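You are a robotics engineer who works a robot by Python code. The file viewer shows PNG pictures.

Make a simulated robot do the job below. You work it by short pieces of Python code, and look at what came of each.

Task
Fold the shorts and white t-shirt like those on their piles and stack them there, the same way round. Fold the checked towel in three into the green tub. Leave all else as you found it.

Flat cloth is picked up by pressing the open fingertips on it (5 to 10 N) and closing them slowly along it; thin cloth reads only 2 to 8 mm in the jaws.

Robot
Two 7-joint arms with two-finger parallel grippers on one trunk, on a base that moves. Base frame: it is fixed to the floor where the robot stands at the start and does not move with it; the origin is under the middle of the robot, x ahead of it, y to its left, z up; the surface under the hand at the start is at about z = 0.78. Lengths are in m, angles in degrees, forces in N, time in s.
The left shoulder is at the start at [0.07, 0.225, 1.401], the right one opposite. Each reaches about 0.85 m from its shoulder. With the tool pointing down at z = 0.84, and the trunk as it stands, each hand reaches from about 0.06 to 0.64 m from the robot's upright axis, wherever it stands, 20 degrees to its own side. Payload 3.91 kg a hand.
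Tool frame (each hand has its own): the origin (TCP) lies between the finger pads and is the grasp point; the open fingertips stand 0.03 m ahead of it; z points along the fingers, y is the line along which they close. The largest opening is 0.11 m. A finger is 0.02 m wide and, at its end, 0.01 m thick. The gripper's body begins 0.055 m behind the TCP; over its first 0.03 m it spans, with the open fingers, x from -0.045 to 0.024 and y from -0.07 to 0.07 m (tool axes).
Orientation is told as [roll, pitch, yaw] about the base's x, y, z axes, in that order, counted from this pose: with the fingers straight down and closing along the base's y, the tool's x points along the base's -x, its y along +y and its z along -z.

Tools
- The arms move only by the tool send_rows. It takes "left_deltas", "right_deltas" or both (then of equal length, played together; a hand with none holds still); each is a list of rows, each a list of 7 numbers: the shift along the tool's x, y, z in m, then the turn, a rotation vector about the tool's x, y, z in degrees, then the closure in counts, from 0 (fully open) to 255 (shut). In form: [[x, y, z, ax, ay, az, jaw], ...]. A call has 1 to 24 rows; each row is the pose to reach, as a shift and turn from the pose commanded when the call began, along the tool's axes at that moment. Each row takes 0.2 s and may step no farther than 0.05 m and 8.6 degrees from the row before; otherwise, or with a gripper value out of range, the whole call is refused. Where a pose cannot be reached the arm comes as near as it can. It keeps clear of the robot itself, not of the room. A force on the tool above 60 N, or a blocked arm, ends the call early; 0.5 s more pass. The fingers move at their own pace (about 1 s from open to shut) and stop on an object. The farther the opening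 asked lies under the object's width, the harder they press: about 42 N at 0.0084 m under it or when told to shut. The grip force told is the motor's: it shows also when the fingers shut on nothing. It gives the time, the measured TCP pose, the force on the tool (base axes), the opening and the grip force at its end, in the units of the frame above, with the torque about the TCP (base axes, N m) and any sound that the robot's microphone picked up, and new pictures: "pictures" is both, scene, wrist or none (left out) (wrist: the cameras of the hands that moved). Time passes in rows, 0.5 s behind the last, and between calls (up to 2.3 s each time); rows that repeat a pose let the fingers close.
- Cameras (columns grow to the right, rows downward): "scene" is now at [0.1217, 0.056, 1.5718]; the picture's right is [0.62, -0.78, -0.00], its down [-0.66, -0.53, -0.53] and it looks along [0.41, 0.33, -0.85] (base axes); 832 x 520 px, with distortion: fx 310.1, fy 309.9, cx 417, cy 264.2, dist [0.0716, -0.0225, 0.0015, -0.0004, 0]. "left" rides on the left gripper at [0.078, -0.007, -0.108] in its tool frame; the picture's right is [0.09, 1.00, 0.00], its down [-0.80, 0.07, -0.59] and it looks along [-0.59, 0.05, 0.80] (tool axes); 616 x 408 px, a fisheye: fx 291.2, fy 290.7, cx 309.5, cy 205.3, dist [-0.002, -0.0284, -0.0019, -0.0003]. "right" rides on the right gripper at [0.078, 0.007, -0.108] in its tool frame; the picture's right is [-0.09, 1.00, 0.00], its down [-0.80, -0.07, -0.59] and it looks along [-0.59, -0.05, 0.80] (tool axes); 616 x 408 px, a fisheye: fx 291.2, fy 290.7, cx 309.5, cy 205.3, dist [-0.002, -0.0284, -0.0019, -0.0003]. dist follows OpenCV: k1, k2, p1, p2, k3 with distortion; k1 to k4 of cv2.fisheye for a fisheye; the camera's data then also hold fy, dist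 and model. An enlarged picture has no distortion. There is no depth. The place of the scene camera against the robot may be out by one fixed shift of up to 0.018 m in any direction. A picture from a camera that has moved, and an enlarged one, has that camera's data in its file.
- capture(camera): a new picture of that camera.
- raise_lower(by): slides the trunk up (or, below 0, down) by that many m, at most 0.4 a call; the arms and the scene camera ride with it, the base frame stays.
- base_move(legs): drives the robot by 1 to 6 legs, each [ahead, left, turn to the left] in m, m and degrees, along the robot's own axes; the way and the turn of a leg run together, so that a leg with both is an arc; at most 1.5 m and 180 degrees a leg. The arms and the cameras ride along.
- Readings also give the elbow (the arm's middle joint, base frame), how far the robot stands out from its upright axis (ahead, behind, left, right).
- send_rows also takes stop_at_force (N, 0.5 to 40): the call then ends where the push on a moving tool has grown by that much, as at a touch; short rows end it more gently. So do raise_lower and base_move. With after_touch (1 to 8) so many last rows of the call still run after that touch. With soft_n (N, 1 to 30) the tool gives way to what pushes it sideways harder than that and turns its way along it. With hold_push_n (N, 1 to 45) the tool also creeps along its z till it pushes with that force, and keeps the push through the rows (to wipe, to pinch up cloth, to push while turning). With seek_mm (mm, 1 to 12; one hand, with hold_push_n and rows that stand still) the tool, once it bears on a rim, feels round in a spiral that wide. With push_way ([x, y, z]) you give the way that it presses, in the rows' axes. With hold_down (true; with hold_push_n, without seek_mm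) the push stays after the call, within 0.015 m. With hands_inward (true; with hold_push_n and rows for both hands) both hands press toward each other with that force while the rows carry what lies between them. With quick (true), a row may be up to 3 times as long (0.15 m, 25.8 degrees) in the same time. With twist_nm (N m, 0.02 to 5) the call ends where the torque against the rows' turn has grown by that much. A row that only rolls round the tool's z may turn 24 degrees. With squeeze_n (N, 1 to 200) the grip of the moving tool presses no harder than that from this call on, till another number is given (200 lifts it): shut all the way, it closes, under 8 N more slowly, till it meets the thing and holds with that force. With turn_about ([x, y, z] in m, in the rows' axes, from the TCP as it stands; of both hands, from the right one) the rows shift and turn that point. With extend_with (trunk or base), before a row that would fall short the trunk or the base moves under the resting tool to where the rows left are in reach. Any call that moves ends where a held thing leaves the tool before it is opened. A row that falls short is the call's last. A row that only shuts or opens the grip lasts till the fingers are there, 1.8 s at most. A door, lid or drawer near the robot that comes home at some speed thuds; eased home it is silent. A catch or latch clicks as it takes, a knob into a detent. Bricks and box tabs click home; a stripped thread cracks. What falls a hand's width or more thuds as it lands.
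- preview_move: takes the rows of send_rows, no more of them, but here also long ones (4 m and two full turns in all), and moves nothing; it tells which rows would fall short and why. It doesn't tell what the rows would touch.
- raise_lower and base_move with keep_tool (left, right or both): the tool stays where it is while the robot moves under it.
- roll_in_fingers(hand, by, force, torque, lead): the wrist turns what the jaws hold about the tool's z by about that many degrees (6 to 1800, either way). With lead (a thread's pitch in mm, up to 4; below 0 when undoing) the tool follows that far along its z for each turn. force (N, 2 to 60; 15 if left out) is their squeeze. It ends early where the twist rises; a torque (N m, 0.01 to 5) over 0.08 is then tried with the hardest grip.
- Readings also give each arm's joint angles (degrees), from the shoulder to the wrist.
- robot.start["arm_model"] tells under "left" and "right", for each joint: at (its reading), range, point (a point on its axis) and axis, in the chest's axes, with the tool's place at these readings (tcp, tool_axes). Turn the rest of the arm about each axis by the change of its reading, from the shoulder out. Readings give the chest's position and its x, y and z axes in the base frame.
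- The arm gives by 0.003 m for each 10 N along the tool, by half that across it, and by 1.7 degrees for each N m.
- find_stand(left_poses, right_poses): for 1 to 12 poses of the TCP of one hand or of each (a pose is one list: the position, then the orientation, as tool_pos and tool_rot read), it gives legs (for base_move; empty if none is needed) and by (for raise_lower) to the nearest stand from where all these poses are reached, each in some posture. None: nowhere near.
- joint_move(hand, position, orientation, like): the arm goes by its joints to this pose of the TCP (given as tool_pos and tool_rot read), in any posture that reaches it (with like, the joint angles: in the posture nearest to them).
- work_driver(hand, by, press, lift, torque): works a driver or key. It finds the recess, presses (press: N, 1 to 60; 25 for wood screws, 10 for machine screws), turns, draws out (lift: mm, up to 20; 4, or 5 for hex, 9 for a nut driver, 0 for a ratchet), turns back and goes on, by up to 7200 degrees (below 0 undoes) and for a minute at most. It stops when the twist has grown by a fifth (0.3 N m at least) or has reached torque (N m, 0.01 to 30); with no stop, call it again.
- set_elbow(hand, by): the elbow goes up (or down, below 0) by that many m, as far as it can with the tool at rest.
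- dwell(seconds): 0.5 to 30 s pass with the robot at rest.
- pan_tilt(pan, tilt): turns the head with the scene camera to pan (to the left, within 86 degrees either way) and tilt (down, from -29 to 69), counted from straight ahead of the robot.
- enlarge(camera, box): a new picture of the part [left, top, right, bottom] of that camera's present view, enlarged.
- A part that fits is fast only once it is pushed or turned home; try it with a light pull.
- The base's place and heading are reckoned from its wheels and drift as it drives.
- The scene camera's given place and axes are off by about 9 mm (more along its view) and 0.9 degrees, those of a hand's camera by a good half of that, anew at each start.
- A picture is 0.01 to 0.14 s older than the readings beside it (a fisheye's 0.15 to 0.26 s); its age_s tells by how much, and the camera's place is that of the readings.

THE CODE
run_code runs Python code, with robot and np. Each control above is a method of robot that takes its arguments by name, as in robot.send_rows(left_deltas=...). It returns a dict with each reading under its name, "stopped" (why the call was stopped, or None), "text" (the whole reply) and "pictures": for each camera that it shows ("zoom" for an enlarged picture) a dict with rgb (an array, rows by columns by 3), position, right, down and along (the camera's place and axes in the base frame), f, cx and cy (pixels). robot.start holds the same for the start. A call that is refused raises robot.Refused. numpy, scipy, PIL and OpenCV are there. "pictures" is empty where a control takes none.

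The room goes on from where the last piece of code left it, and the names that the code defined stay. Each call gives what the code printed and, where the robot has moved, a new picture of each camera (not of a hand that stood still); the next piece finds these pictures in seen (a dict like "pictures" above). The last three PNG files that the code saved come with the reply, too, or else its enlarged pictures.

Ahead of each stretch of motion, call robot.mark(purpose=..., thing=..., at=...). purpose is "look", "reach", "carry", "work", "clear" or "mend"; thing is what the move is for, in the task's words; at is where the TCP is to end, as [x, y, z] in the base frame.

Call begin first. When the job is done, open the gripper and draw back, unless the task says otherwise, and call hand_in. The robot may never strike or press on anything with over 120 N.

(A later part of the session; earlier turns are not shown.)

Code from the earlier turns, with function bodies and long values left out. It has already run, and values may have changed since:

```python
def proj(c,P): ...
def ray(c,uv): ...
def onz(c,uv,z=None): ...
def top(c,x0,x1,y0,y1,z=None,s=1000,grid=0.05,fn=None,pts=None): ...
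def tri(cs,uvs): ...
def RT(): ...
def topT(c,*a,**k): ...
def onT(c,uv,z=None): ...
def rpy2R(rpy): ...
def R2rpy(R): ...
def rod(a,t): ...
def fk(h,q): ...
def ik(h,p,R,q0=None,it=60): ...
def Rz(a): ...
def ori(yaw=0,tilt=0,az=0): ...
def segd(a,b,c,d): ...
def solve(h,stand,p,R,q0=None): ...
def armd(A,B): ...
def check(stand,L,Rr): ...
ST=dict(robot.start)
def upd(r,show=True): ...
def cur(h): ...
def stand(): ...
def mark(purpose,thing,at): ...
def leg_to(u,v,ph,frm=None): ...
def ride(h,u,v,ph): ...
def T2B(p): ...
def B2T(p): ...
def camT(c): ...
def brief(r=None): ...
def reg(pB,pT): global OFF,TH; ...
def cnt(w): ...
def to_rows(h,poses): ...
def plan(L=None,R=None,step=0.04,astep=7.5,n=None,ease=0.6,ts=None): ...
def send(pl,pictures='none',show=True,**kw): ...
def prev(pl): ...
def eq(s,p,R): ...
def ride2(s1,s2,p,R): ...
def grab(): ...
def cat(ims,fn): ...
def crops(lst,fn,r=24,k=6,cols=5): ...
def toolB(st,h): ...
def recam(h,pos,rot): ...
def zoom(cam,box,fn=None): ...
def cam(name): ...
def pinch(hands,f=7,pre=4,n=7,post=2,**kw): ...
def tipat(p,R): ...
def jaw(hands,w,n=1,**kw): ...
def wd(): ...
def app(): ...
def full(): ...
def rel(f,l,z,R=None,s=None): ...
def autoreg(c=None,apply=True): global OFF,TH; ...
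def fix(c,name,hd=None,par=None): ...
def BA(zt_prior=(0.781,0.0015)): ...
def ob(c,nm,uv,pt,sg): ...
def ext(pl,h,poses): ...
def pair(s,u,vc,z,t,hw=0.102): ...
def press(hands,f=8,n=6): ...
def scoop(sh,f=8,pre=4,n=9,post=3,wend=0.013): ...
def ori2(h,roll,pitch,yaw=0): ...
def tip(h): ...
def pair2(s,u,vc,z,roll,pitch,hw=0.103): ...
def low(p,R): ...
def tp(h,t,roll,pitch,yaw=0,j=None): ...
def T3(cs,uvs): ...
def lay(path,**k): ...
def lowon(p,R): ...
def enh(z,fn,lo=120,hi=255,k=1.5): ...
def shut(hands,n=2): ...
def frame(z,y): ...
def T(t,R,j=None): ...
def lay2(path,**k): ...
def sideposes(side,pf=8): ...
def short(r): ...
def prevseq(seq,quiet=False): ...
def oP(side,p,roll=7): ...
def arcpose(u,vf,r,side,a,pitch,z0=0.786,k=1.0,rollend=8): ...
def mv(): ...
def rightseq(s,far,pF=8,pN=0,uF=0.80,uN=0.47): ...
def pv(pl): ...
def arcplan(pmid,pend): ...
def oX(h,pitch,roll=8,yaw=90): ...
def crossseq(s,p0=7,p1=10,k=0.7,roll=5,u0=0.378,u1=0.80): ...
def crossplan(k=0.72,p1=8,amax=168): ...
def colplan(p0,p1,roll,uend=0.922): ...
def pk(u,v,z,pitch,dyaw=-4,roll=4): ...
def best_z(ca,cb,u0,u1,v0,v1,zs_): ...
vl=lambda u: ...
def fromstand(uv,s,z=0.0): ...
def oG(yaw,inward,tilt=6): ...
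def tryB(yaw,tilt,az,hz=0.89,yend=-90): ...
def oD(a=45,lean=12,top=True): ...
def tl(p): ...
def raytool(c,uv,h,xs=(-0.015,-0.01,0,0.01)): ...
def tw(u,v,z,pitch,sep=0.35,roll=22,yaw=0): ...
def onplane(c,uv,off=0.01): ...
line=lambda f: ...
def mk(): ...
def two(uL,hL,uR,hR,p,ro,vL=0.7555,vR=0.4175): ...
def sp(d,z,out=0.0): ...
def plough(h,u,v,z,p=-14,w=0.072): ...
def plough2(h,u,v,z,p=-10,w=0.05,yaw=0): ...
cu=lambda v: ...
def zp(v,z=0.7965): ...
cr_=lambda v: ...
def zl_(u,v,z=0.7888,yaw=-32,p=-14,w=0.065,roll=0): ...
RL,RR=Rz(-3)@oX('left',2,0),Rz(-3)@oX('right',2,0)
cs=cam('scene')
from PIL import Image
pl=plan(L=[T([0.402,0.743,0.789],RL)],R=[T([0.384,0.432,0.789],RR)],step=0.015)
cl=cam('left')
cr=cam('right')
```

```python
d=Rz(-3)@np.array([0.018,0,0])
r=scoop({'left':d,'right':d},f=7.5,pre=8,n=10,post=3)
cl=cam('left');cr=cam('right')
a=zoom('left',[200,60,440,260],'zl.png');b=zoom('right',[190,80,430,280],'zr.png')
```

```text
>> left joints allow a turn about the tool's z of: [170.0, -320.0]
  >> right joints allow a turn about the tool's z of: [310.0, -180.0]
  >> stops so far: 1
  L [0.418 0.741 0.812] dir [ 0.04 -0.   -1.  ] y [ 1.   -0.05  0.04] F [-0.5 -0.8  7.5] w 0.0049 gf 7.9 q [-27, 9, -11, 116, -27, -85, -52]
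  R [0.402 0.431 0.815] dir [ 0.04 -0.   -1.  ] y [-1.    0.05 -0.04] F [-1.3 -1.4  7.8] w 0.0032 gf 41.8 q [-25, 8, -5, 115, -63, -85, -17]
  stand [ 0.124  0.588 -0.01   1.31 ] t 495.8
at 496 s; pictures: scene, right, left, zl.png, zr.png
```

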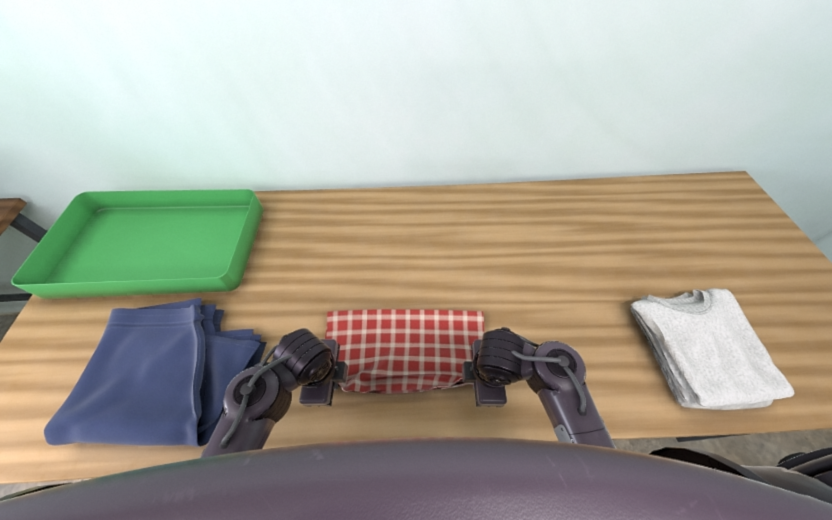

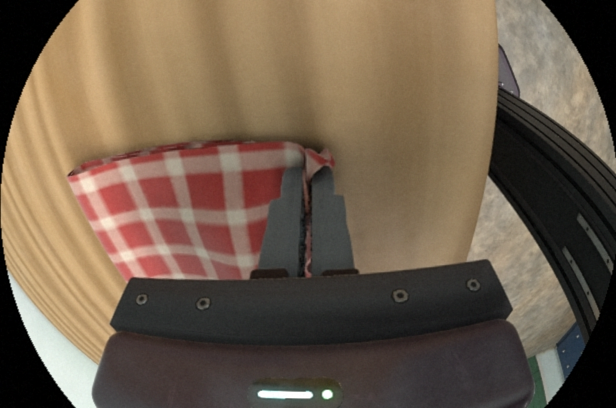

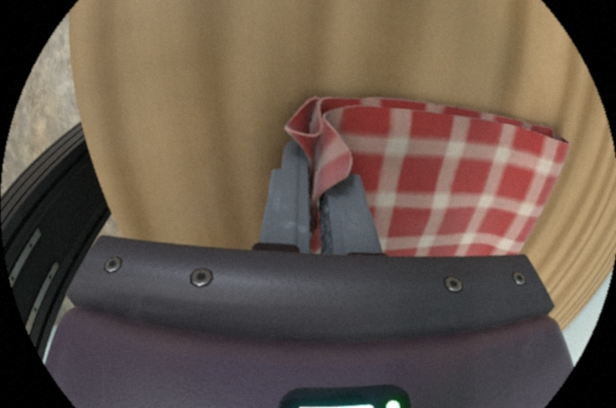

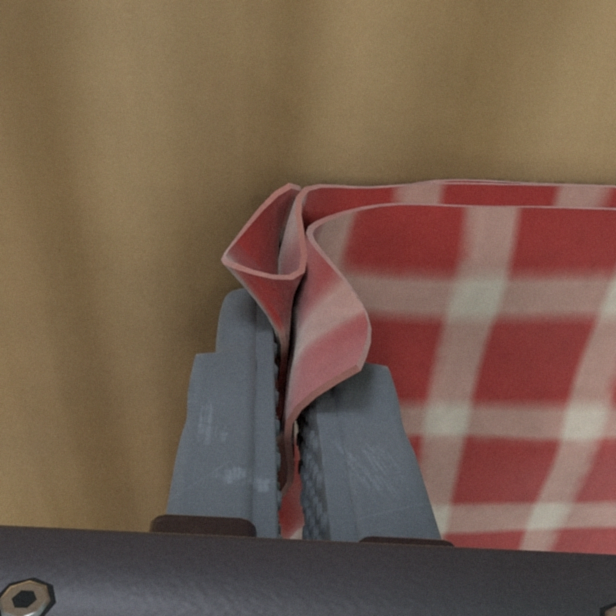

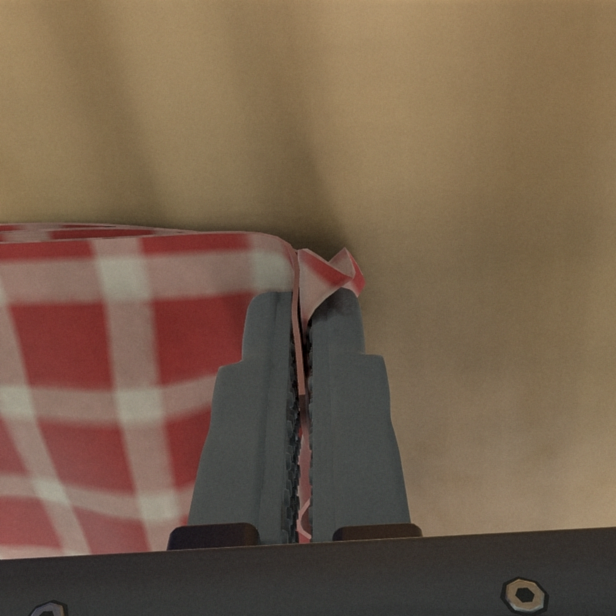

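```python
r=robot.capture(camera='left'); print(r['text'][:900])
print(tip('left'),tip('right'),np.linalg.norm((tip('left')-tip('right'))[:2]))
topT(cam('scene'),0.3,0.7,0.3,0.9,z=0.785,s=1400,fn='top.png')
```

```text
taken
[0.41963538 0.74101236 0.78252636] [0.40353308 0.43097652 0.78472019] 0.3104537091441899
at 496 s; pictures: top.png
```

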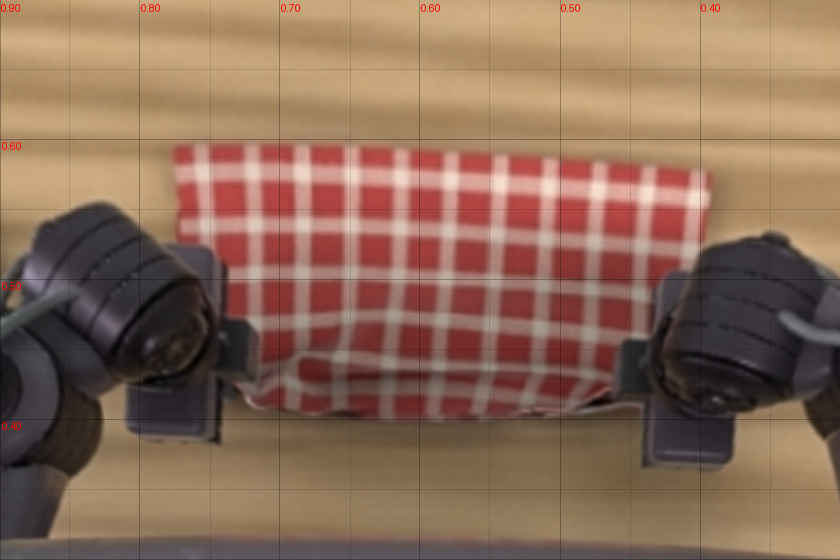

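```python
SEP=0.311
W=[tw(0.44,0.586,0.845,14,SEP,2,-2.5),tw(0.50,0.59,0.93,30,SEP,4,-1.5),tw(0.62,0.62,1.06,52,SEP,6,0),tw(0.76,0.66,1.08,60,SEP,6,0)]
pl=plan(L=[w[0] for w in W],R=[w[1] for w in W],step=0.028,astep=6)
print(len(pl['left']),pv(pl))
mark('carry','checked towel',(W[-1][0][0]+W[-1][1][0])/2)
if pv(pl).startswith('every'): r=send(pl)
```

```text
18 every row is in reach
  >> left joints allow a turn about the tool's z of: [170.0, -30.0]
  >> right joints allow a turn about the tool's z of: [160.0, -250.0]
  >> stops so far: 1
  L [0.735 0.821 1.089] dir [ 0.86 -0.1  -0.5 ] y [0.51 0.   0.86] F [ 2.5  1.2 -4.4] w 0.003 gf 42.2 q [9, 4, 8, 113, -30, -59, -66]
  R [0.735 0.501 1.09 ] dir [ 0.86  0.1  -0.5 ] y [-0.5  -0.01 -0.86] F [-0.2  0.3 -1.1] w 0.003 gf 42.1 q [39, 37, -50, 111, -17, -63, -16]
  stand [ 0.124  0.588 -0.01   1.311] t 500.3
at 500 s; pictures: scene, right, left
```

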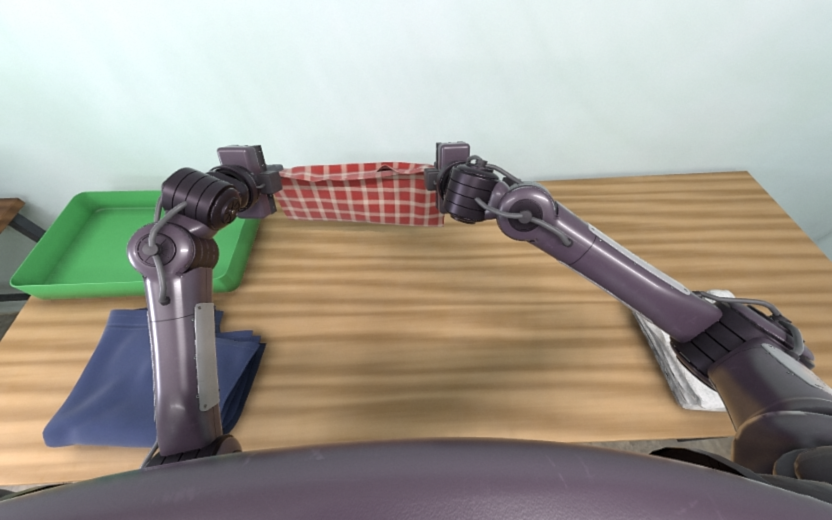

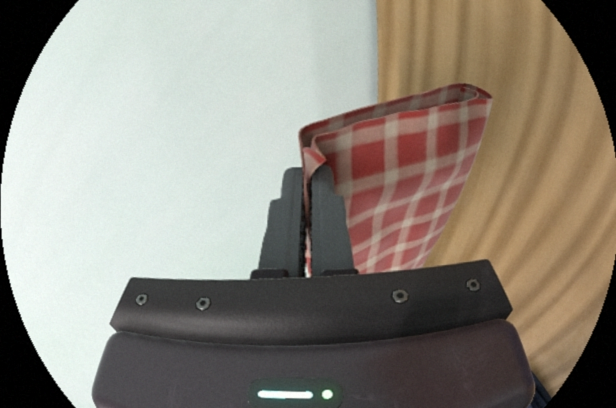

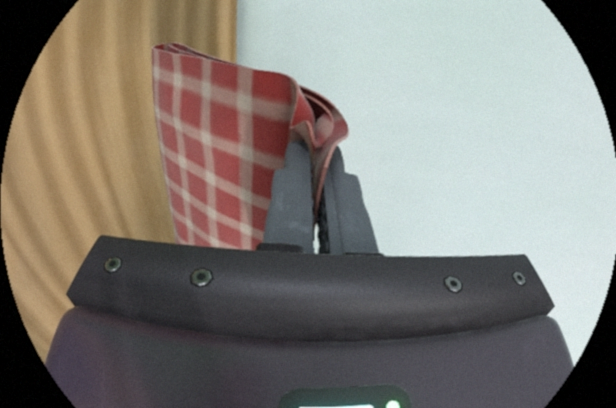

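```python
cs=cam('scene');cl=cam('left');cr=cam('right')
zoom('scene',[240,130,480,250],'z.png')
print(T3([cs,cr],[(442,225),(491,97)]))
print(T3([cs,cl],[(283,217),(153,47)]))
print(tip('left'),tip('right'))
print({k:ST[k] for k in ST if 'elbow' in k or 'stand' in k or 'out' in k})
```

```text
(array([0.742, 0.484, 0.922]), [0.0028, 0.0028])
(array([0.768, 0.857, 0.941]), [0.0023, 0.0023])
[0.76126492 0.81822416 1.07433008] [0.7607766  0.50414553 1.07547138]
{'left_elbow': [-0.056, 0.886, 1.018], 'right_elbow': [0.28, 0.327, 1.125], 'stands out': [0.64, 0.26, 0.35, 0.47], 'left hand out of reach, approached as far as the arm can': 'row 1', "left joints allow a turn about the tool's z of": [170.0, -30.0], "right joints allow a turn about the tool's z of": [160.0, -250.0], 'right hand out of reach, approached as far as the arm can': 'row 1'}
at 501 s; pictures: z.png
```

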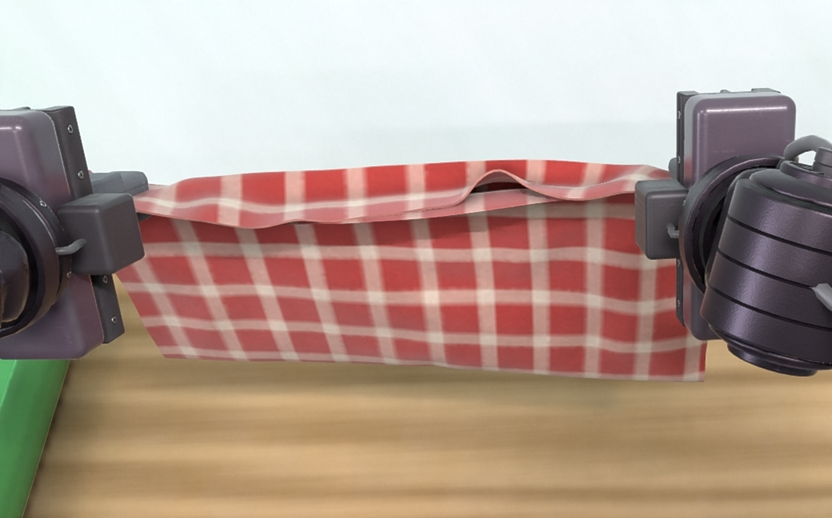

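```python
mark('carry','checked towel',(0.735,1.212,1.09))
print(leg_to(0.125,1.14,0))
r=upd(robot.base_move(legs=[leg_to(0.125,1.14,0)]))
print(r['stopped'])
```

```text
[0.0010247658266024748, 0.5524845733919006, 0.010170065450541443]
  >> stops so far: 1
  L [0.739 1.383 1.09 ] dir [ 0.86 -0.1  -0.5 ] y [0.5  0.   0.86] F [ 3.2  2.1 -4.1] w 0.003 gf 42.1 q [9, 4, 8, 113, -30, -59, -66]
  R [0.739 1.062 1.09 ] dir [ 0.86  0.11 -0.5 ] y [-0.5  -0.01 -0.86] F [ 0.2  1.  -0.4] w 0.003 gf 42.3 q [39, 37, -50, 111, -17, -63, -15]
  stand [ 0.126  1.149 -0.01   1.311] t 504.8
None
at 505 s; pictures: scene, right, left
```

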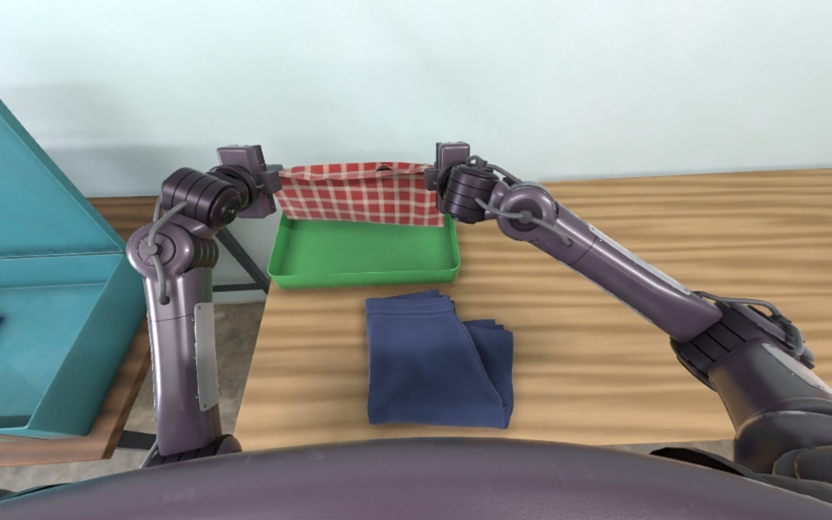

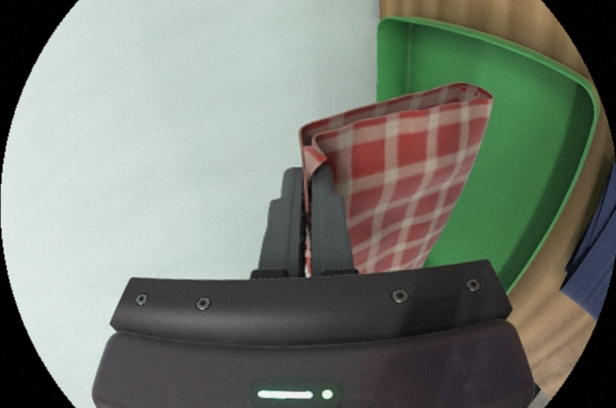

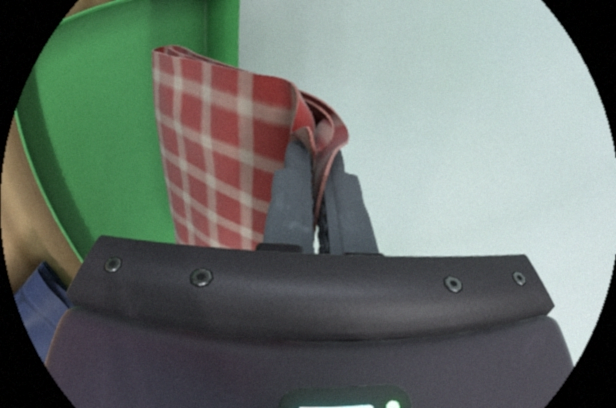

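```python
cs=cam('scene');cl=cam('left');cr=cam('right')
autoreg(cs)
cs=cam('scene');cl=cam('left');cr=cam('right')
print(tip('left'),tip('right'))
a=topT(cs,0.6,1.05,0.93,1.58,z=0.852,s=1000)
b=topT(cl,0.6,1.05,0.93,1.58,z=0.852,s=1000)
c=topT(cr,0.6,1.05,0.93,1.58,z=0.852,s=1000)
cat([b,c],'t2.png');a.save('t1.png')
```

```text
edge pts 89 v range 0.25 0.69 angle 0.14 u at robot 1.0301
stand [ 0.128  1.149 -0.154  1.311]
[0.76738036 1.37830079 1.07482873] [0.76599259 1.06372335 1.07547264]
at 505 s; pictures: t2.png, t1.png
```

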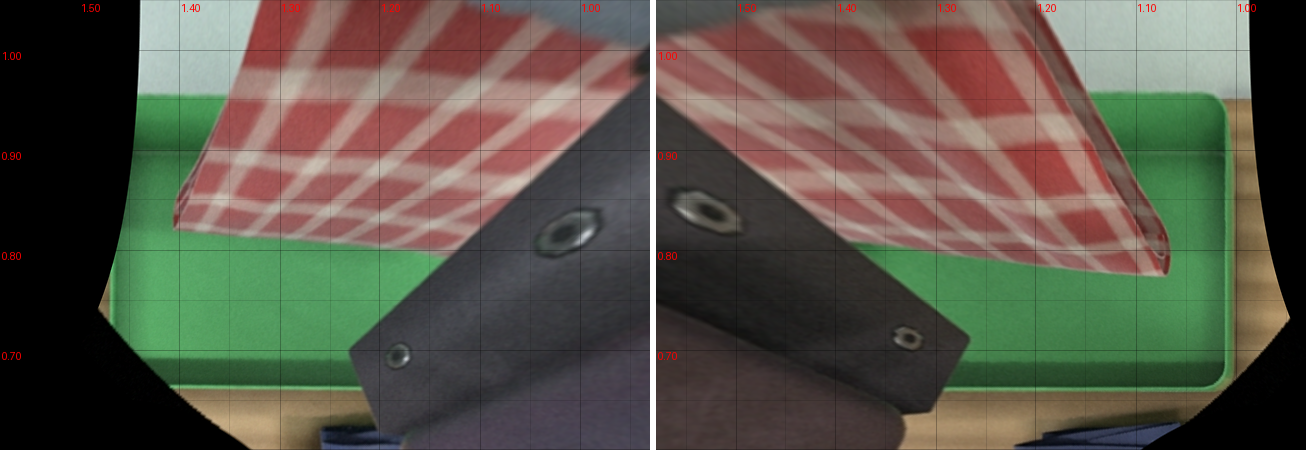

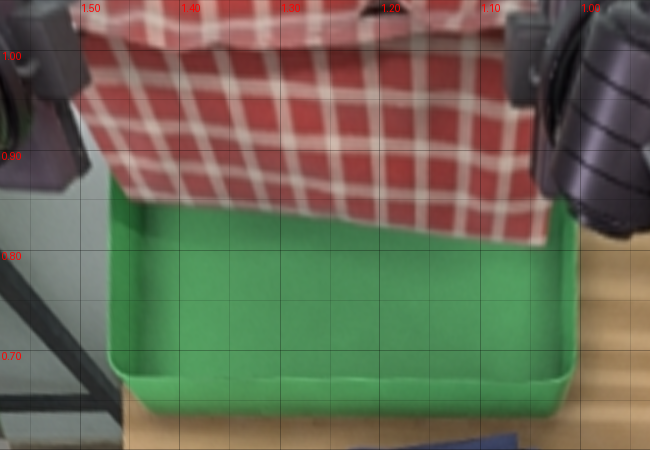

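```python
SEP=0.313;VC=1.23
W=[tw(0.86,1.227,1.05,62,SEP,6),tw(0.922,VC,0.975,62,SEP,6)]
W2=[tw(0.912,VC,0.94,58,SEP,6),tw(0.85,VC,0.895,47,SEP,6),tw(0.785,VC,0.84,30,SEP,6),tw(0.748,VC,0.803,14,SEP,6)]
plall=plan(L=[w[0] for w in W+W2],R=[w[1] for w in W+W2],step=0.035,astep=7)
print(len(plall['left']),pv(plall))
pl=plan(L=[w[0] for w in W],R=[w[1] for w in W],step=0.024,astep=6)
print(len(pl['left']),pv(pl))
if pv(plall).startswith('every') and pv(pl).startswith('every'):
    mark('carry','checked towel',(W[-1][0][0]+W[-1][1][0])/2)
    r=send(pl)
```

```text
14 every row is in reach
9 every row is in reach
  >> left joints allow a turn about the tool's z of: [210.0, -70.0]
  >> right joints allow a turn about the tool's z of: [130.0, -230.0]
  >> stops so far: 1
  L [0.896 1.39  0.989] dir [ 0.88 -0.1  -0.47] y [0.47 0.01 0.88] F [ 2.3  1.  -4.3] w 0.003 gf 42.1 q [30, 8, -3, 66, -14, -32, -76]
  R [0.895 1.071 0.99 ] dir [ 0.88  0.1  -0.47] y [-0.47  0.   -0.88] F [ 0.9  0.8 -0.9] w 0.003 gf 41.6 q [51, 19, -63, 63, -1, -36, -25]
  stand [ 0.128  1.149 -0.154  1.31 ] t 507.9
at 508 s; pictures: scene, right, left
```

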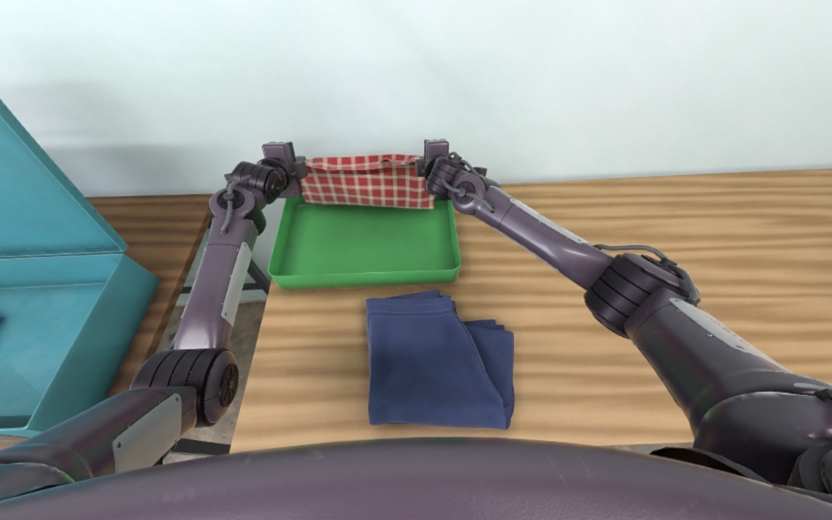

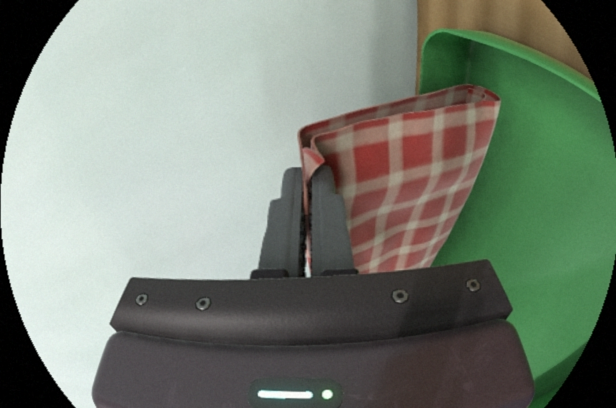

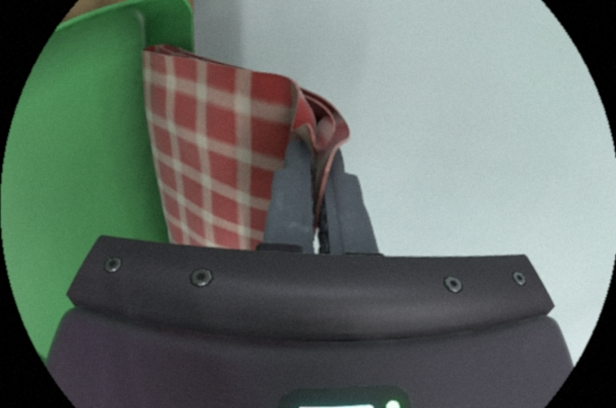

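```python
cs=cam('scene');cl=cam('left');cr=cam('right')
zoom('scene',[270,130,470,255],'z.png')
print(T3([cs,cr],[(433,209),(500,100)]))
print(T3([cs,cl],[(306,202),(143,53)]))
```

```text
(array([0.9  , 1.054, 0.818]), [0.0, 0.0])
(array([0.932, 1.422, 0.83 ]), [0.0015, 0.0015])
at 508 s; pictures: z.png
```

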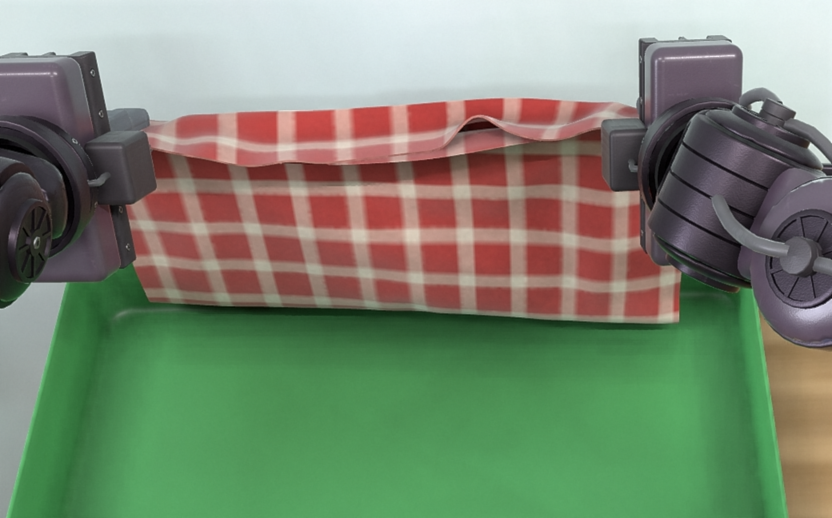

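```python
def tw2(uL,zL,uR,zR,p):
    return tw(uL,VC,zL,p,SEP,6)[0],tw(uR,VC,zR,p,SEP,6)[1]
W2=[tw2(0.917,0.934,0.938,0.943,59),tw2(0.862,0.909,0.874,0.915,52),tw2(0.815,0.872,0.820,0.875,41),tw2(0.776,0.834,0.777,0.835,27),tw2(0.748,0.803,0.748,0.803,14)]
pl=plan(L=[w[0] for w in W2],R=[w[1] for w in W2],step=0.016,astep=4)
print(len(pl['left']),pv(pl))
if pv(pl).startswith('every'):
    mark('carry','checked towel',(W2[-1][0][0]+W2[-1][1][0])/2)
    r=send(pl)
    zoom('scene',[250,170,480,314],'z.png')
```

```text
18 every row is in reach
  >> left joints allow a turn about the tool's z of: [220.0, -130.0]
  >> right joints allow a turn about the tool's z of: [160.0, -240.0]
  >> stops so far: 1
  L [0.741 1.39  0.832] dir [ 0.25 -0.1  -0.96] y [ 0.97 -0.01  0.25] F [ 1.8 -0.6 -2. ] w 0.0029 gf 41.7 q [24, 4, 6, 64, -30, -73, -69]
  R [0.741 1.071 0.831] dir [ 0.25  0.11 -0.96] y [-0.97 -0.   -0.25] F [ 0.9 -0.6  1.8] w 0.003 gf 41.9 q [41, 10, -38, 53, -52, -53, -10]
  stand [ 0.128  1.149 -0.154  1.312] t 512.4
at 512 s; pictures: scene, right, left, z.png
```

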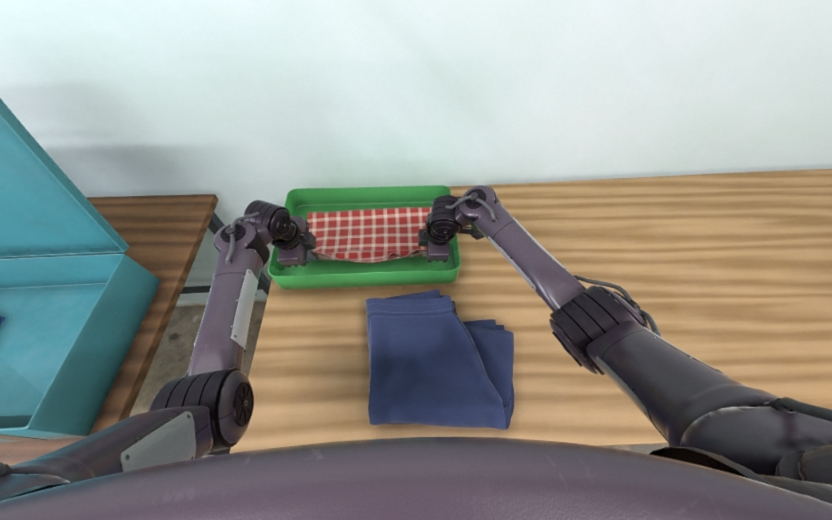

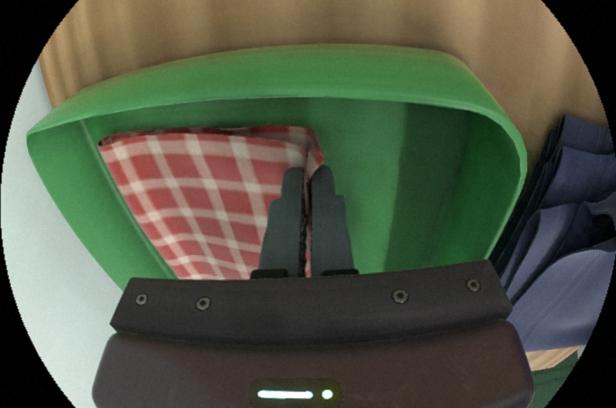

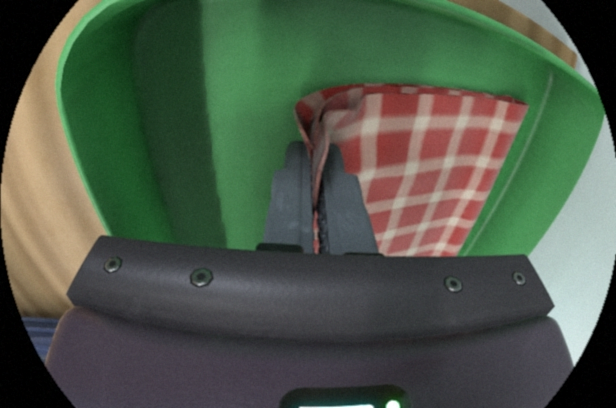

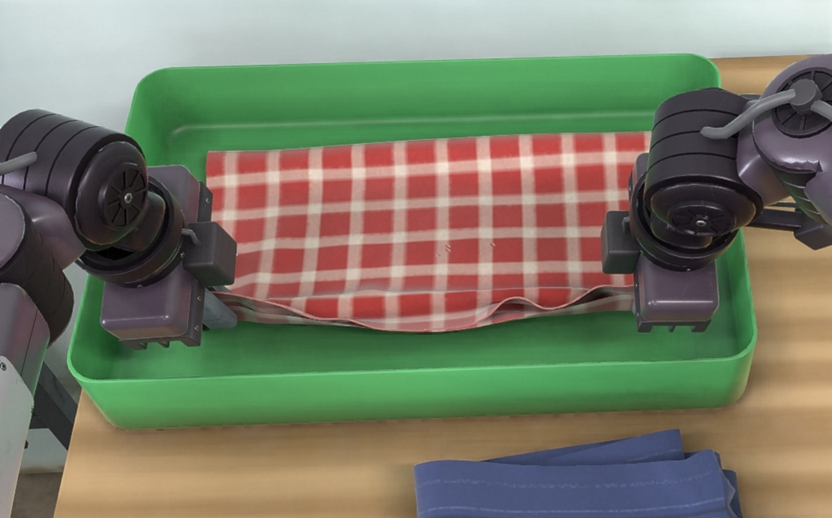

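```python
j=cnt(0.02)
Wb=[tw(0.732,VC,0.799,9,SEP,5),tw(0.715,VC,0.798,3,SEP,4)]
pl=plan(L=[w[0]+(j,) for w in Wb],R=[w[1]+(j,) for w in Wb],step=0.006,astep=3)
print(len(pl['left']),pv(pl))
if pv(pl).startswith('every'):
    mark('clear','checked towel',(Wb[-1][0][0]+Wb[-1][1][0])/2)
    r=jaw(['left','right'],0.02)
    pl=plan(L=[w[0]+(j,) for w in Wb],R=[w[1]+(j,) for w in Wb],step=0.006,astep=3)
    r=send(pl)
    zoom('scene',[250,170,480,314],'z.png')
```

```text
5 every row is in reach
  >> left joints allow a turn about the tool's z of: [220.0, -250.0]
  >> right joints allow a turn about the tool's z of: [200.0, -240.0]
  >> stops so far: 1
  L [0.713 1.389 0.828] dir [ 0.05 -0.07 -1.  ] y [1.   0.   0.05] F [ 1.4  0.1 -1.9] w 0.0199 gf 0.1 q [26, 2, 8, 62, -31, -85, -67]
  R [0.713 1.072 0.829] dir [ 0.05  0.07 -1.  ] y [-1.    0.   -0.05] F [1.2 0.2 0.7] w 0.0199 gf 0.0 q [44, 4, -31, 43, -65, -60, -5]
  stand [ 0.128  1.149 -0.154  1.312] t 514.8
at 515 s; pictures: scene, right, left, z.png
```

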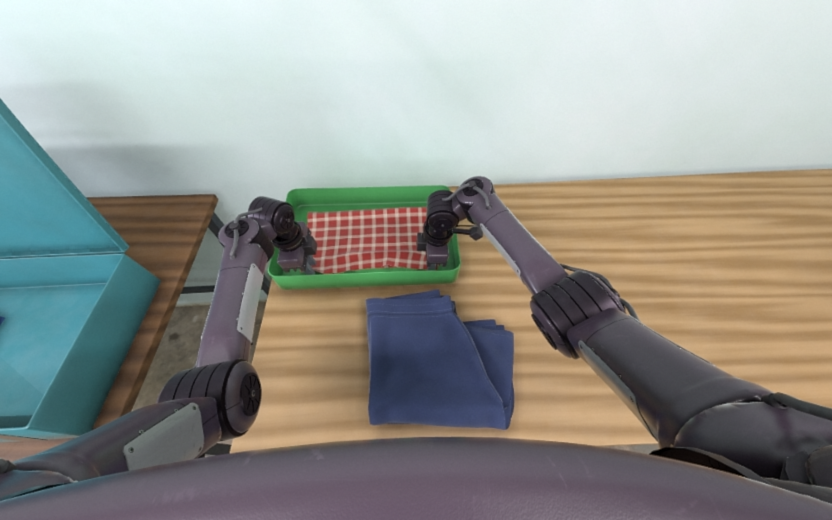

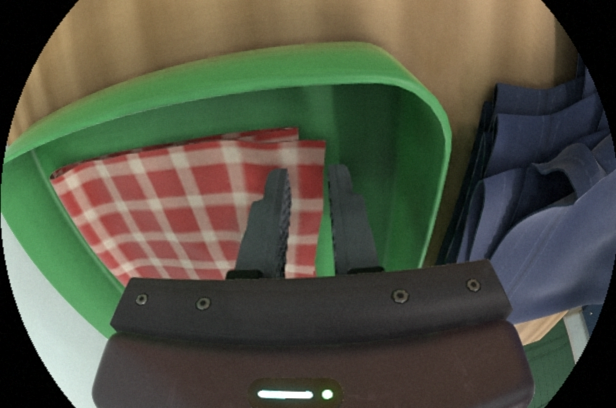

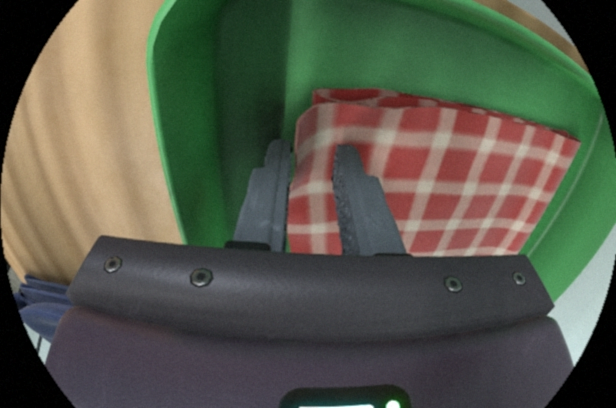

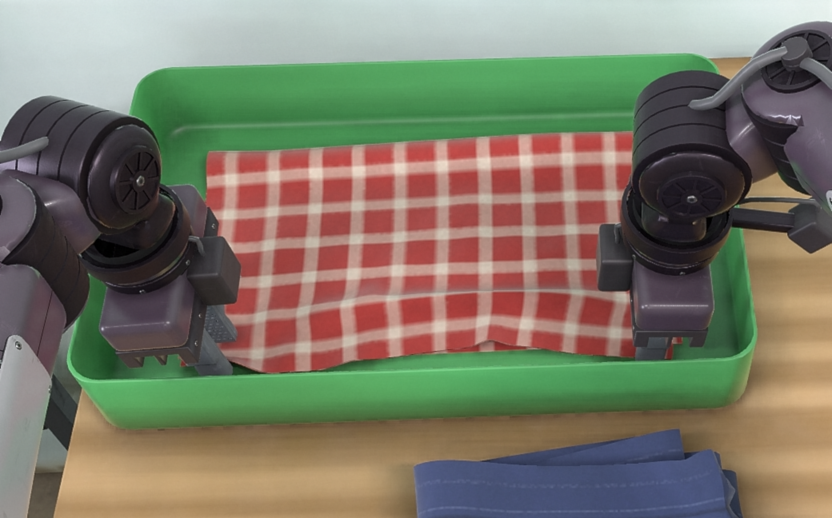

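```python
Wc=[tw(0.717,VC,0.85,4,SEP,4),tw(0.712,VC,0.91,10,0.33,4),tw(0.64,1.2,1.03,28,0.50,4)]
js=[j,j,0]
pl=plan(L=[w[0]+(k,) for w,k in zip(Wc,js)],R=[w[1]+(k,) for w,k in zip(Wc,js)],step=0.026,astep=6)
print(len(pl['left']),pv(pl))
if pv(pl).startswith('every'):
    mark('clear','checked towel',(Wc[-1][0][0]+Wc[-1][1][0])/2)
    r=send(pl)
    zoom('scene',[250,170,480,314],'z.png')
```

```text
12 every row is in reach
  >> left joints allow a turn about the tool's z of: [0.0, -80.0]
  >> right joints allow a turn about the tool's z of: [60.0, 0.0]
  >> stops so far: 1
  L [0.626 1.453 1.056] dir [ 0.47 -0.08 -0.88] y [ 0.88 -0.    0.47] F [ 2.  -1.  -1.9] w 0.1096 gf 0.0 q [10, -10, 19, 122, 5, -103, -116]
  R [0.626 0.948 1.057] dir [ 0.47  0.07 -0.88] y [-0.88 -0.   -0.47] F [ 0.1 -0.4  1.1] w 0.1098 gf 0.0 q [5, -9, 4, 125, -13, -101, -85]
  stand [ 0.128  1.149 -0.154  1.312] t 520.2
at 520 s; pictures: scene, right, left, z.png
```

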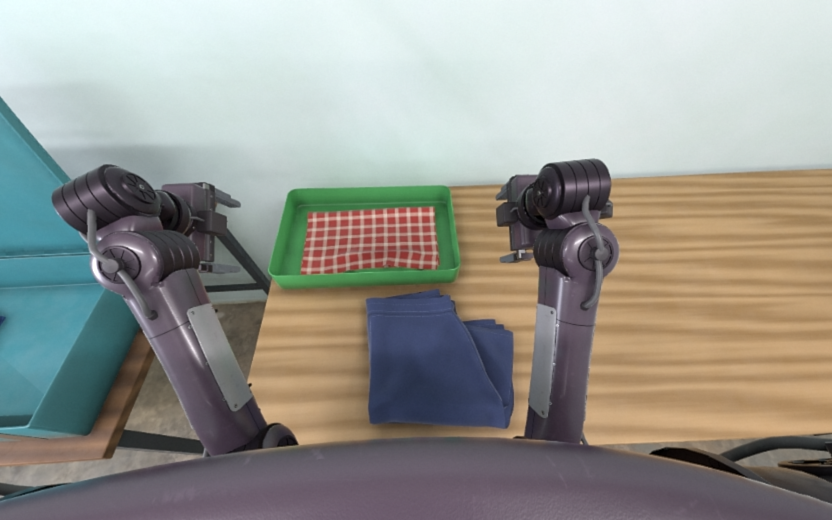

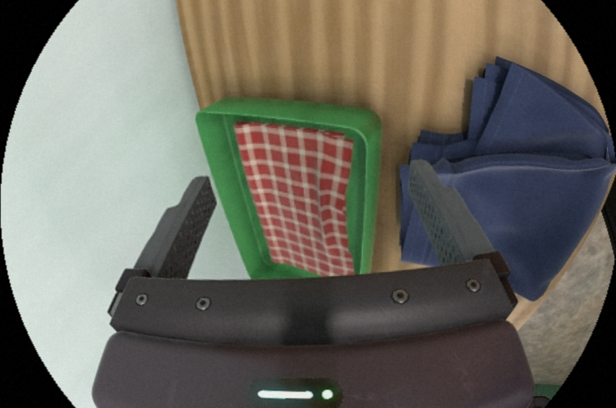

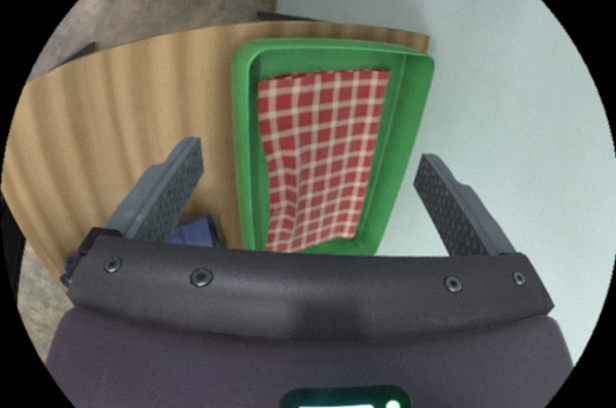

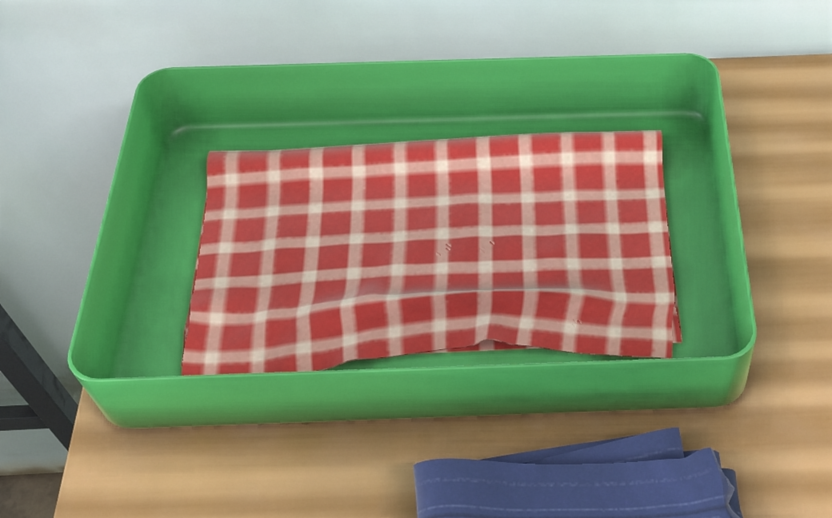

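```python
cs=cam('scene');cl=cam('left');cr=cam('right')
zl=zoom('left',[230,50,430,260],'zl.png');zr=zoom('right',[215,100,395,290],'zr.png')
a=topT(cs,0.64,1.0,0.99,1.49,z=0.793,s=1000)
b=topT(cl,0.64,1.0,0.99,1.49,z=0.793,s=1000)
c=topT(cr,0.64,1.0,0.99,1.49,z=0.793,s=1000)
cat([a,b,c],'t2.png')
```

```text
at 520 s; pictures: zl.png, zr.png, t2.png
```

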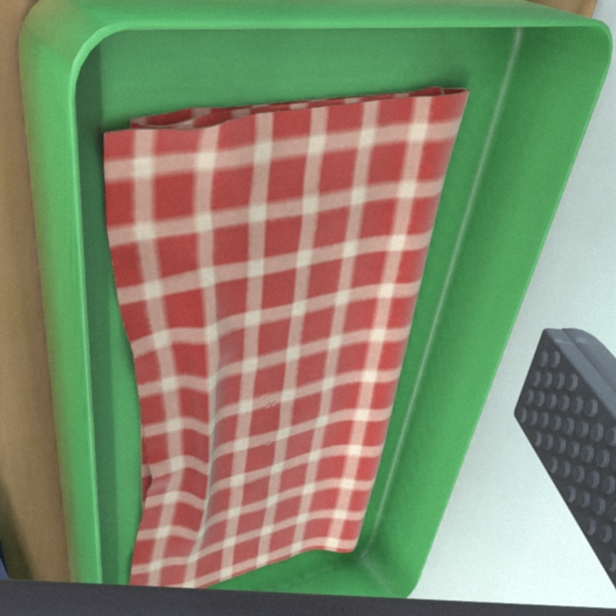

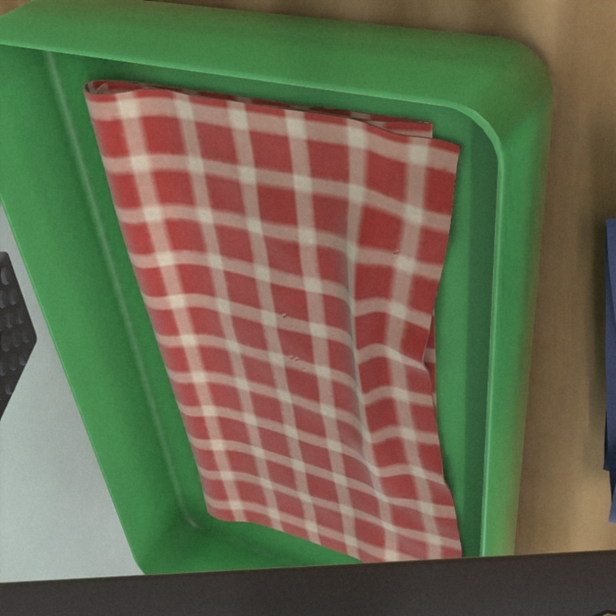

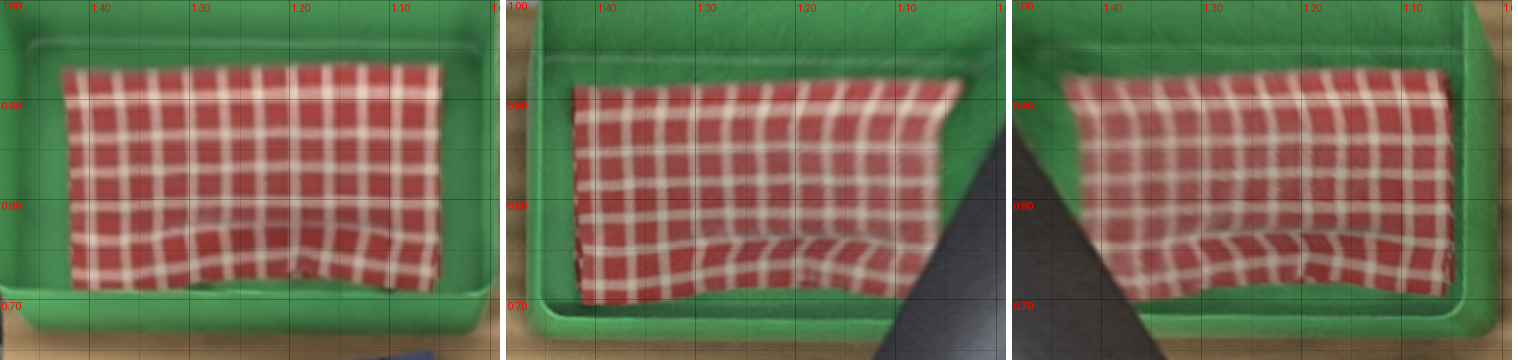

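```python
zoom('scene',[320,275,570,440],'z.png');zoom('right',[385,40,616,310],'zr.png')
import os;print(sorted(os.listdir('.'))[:80])
print(robot.start['pictures'].keys())
```

```text
['.link', '.mark', '.new', '.shown', 'b.png', 'f.png', 'h.png', 'h84.png', 'h86.png', 'h88.png', 'l.png', 'now.json', 'pics', 'printed.txt', 'r.png', 'r2.png', 'ref.png', 's.png', 't.png', 't1.png', 't2.png', 't3.png', 'top.png', 'w.png', 'w2.png', 'w3.png', 'w4.png', 'z.png', 'z0.png', 'z1.png', 'z2.png', 'z3.png', 'zl.png', 'zr.png']
dict_keys(['scene', 'right', 'left'])
at 520 s; pictures: z.png, zr.png
```

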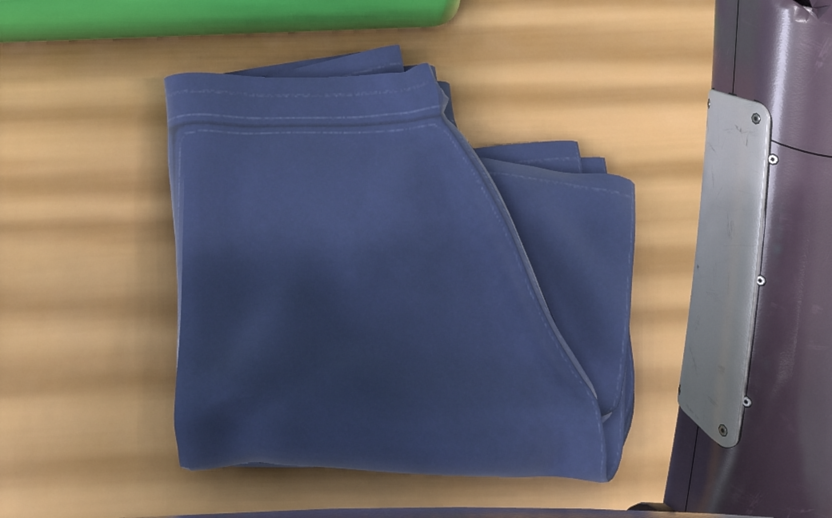

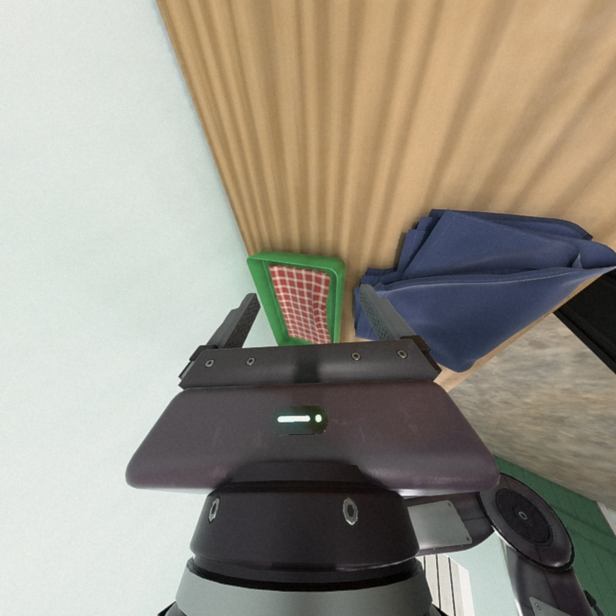

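```python
Image.fromarray(robot.start['pictures']['scene']['rgb']).resize((1248,780),Image.LANCZOS).save('s.png')
print(sorted(os.listdir('pics'))[-8:])
```

```text
['998_left.json', '998_left.png', '998_right.json', '998_right.png', '998_scene.json', '998_scene.png', '999_left.json', '999_left.png']
at 520 s; pictures: s.png
```

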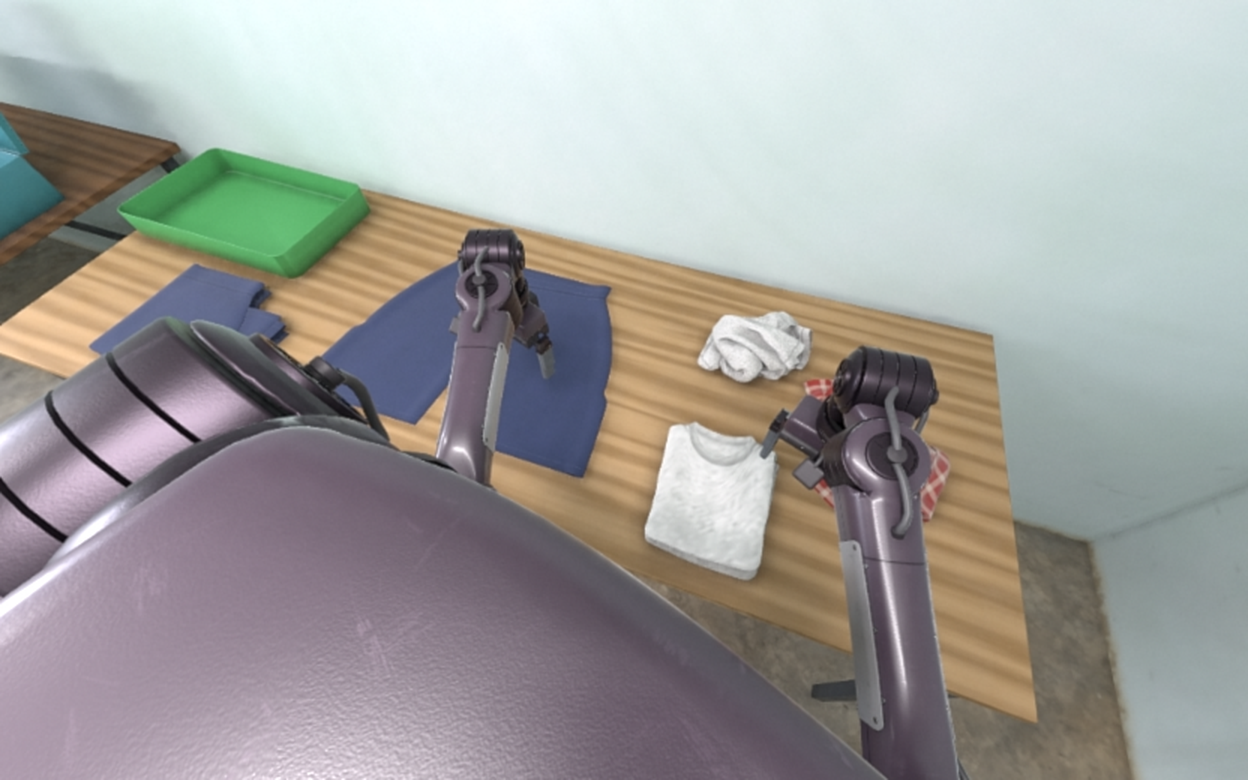

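Request:
hand_in()

```text
Handed in.
```

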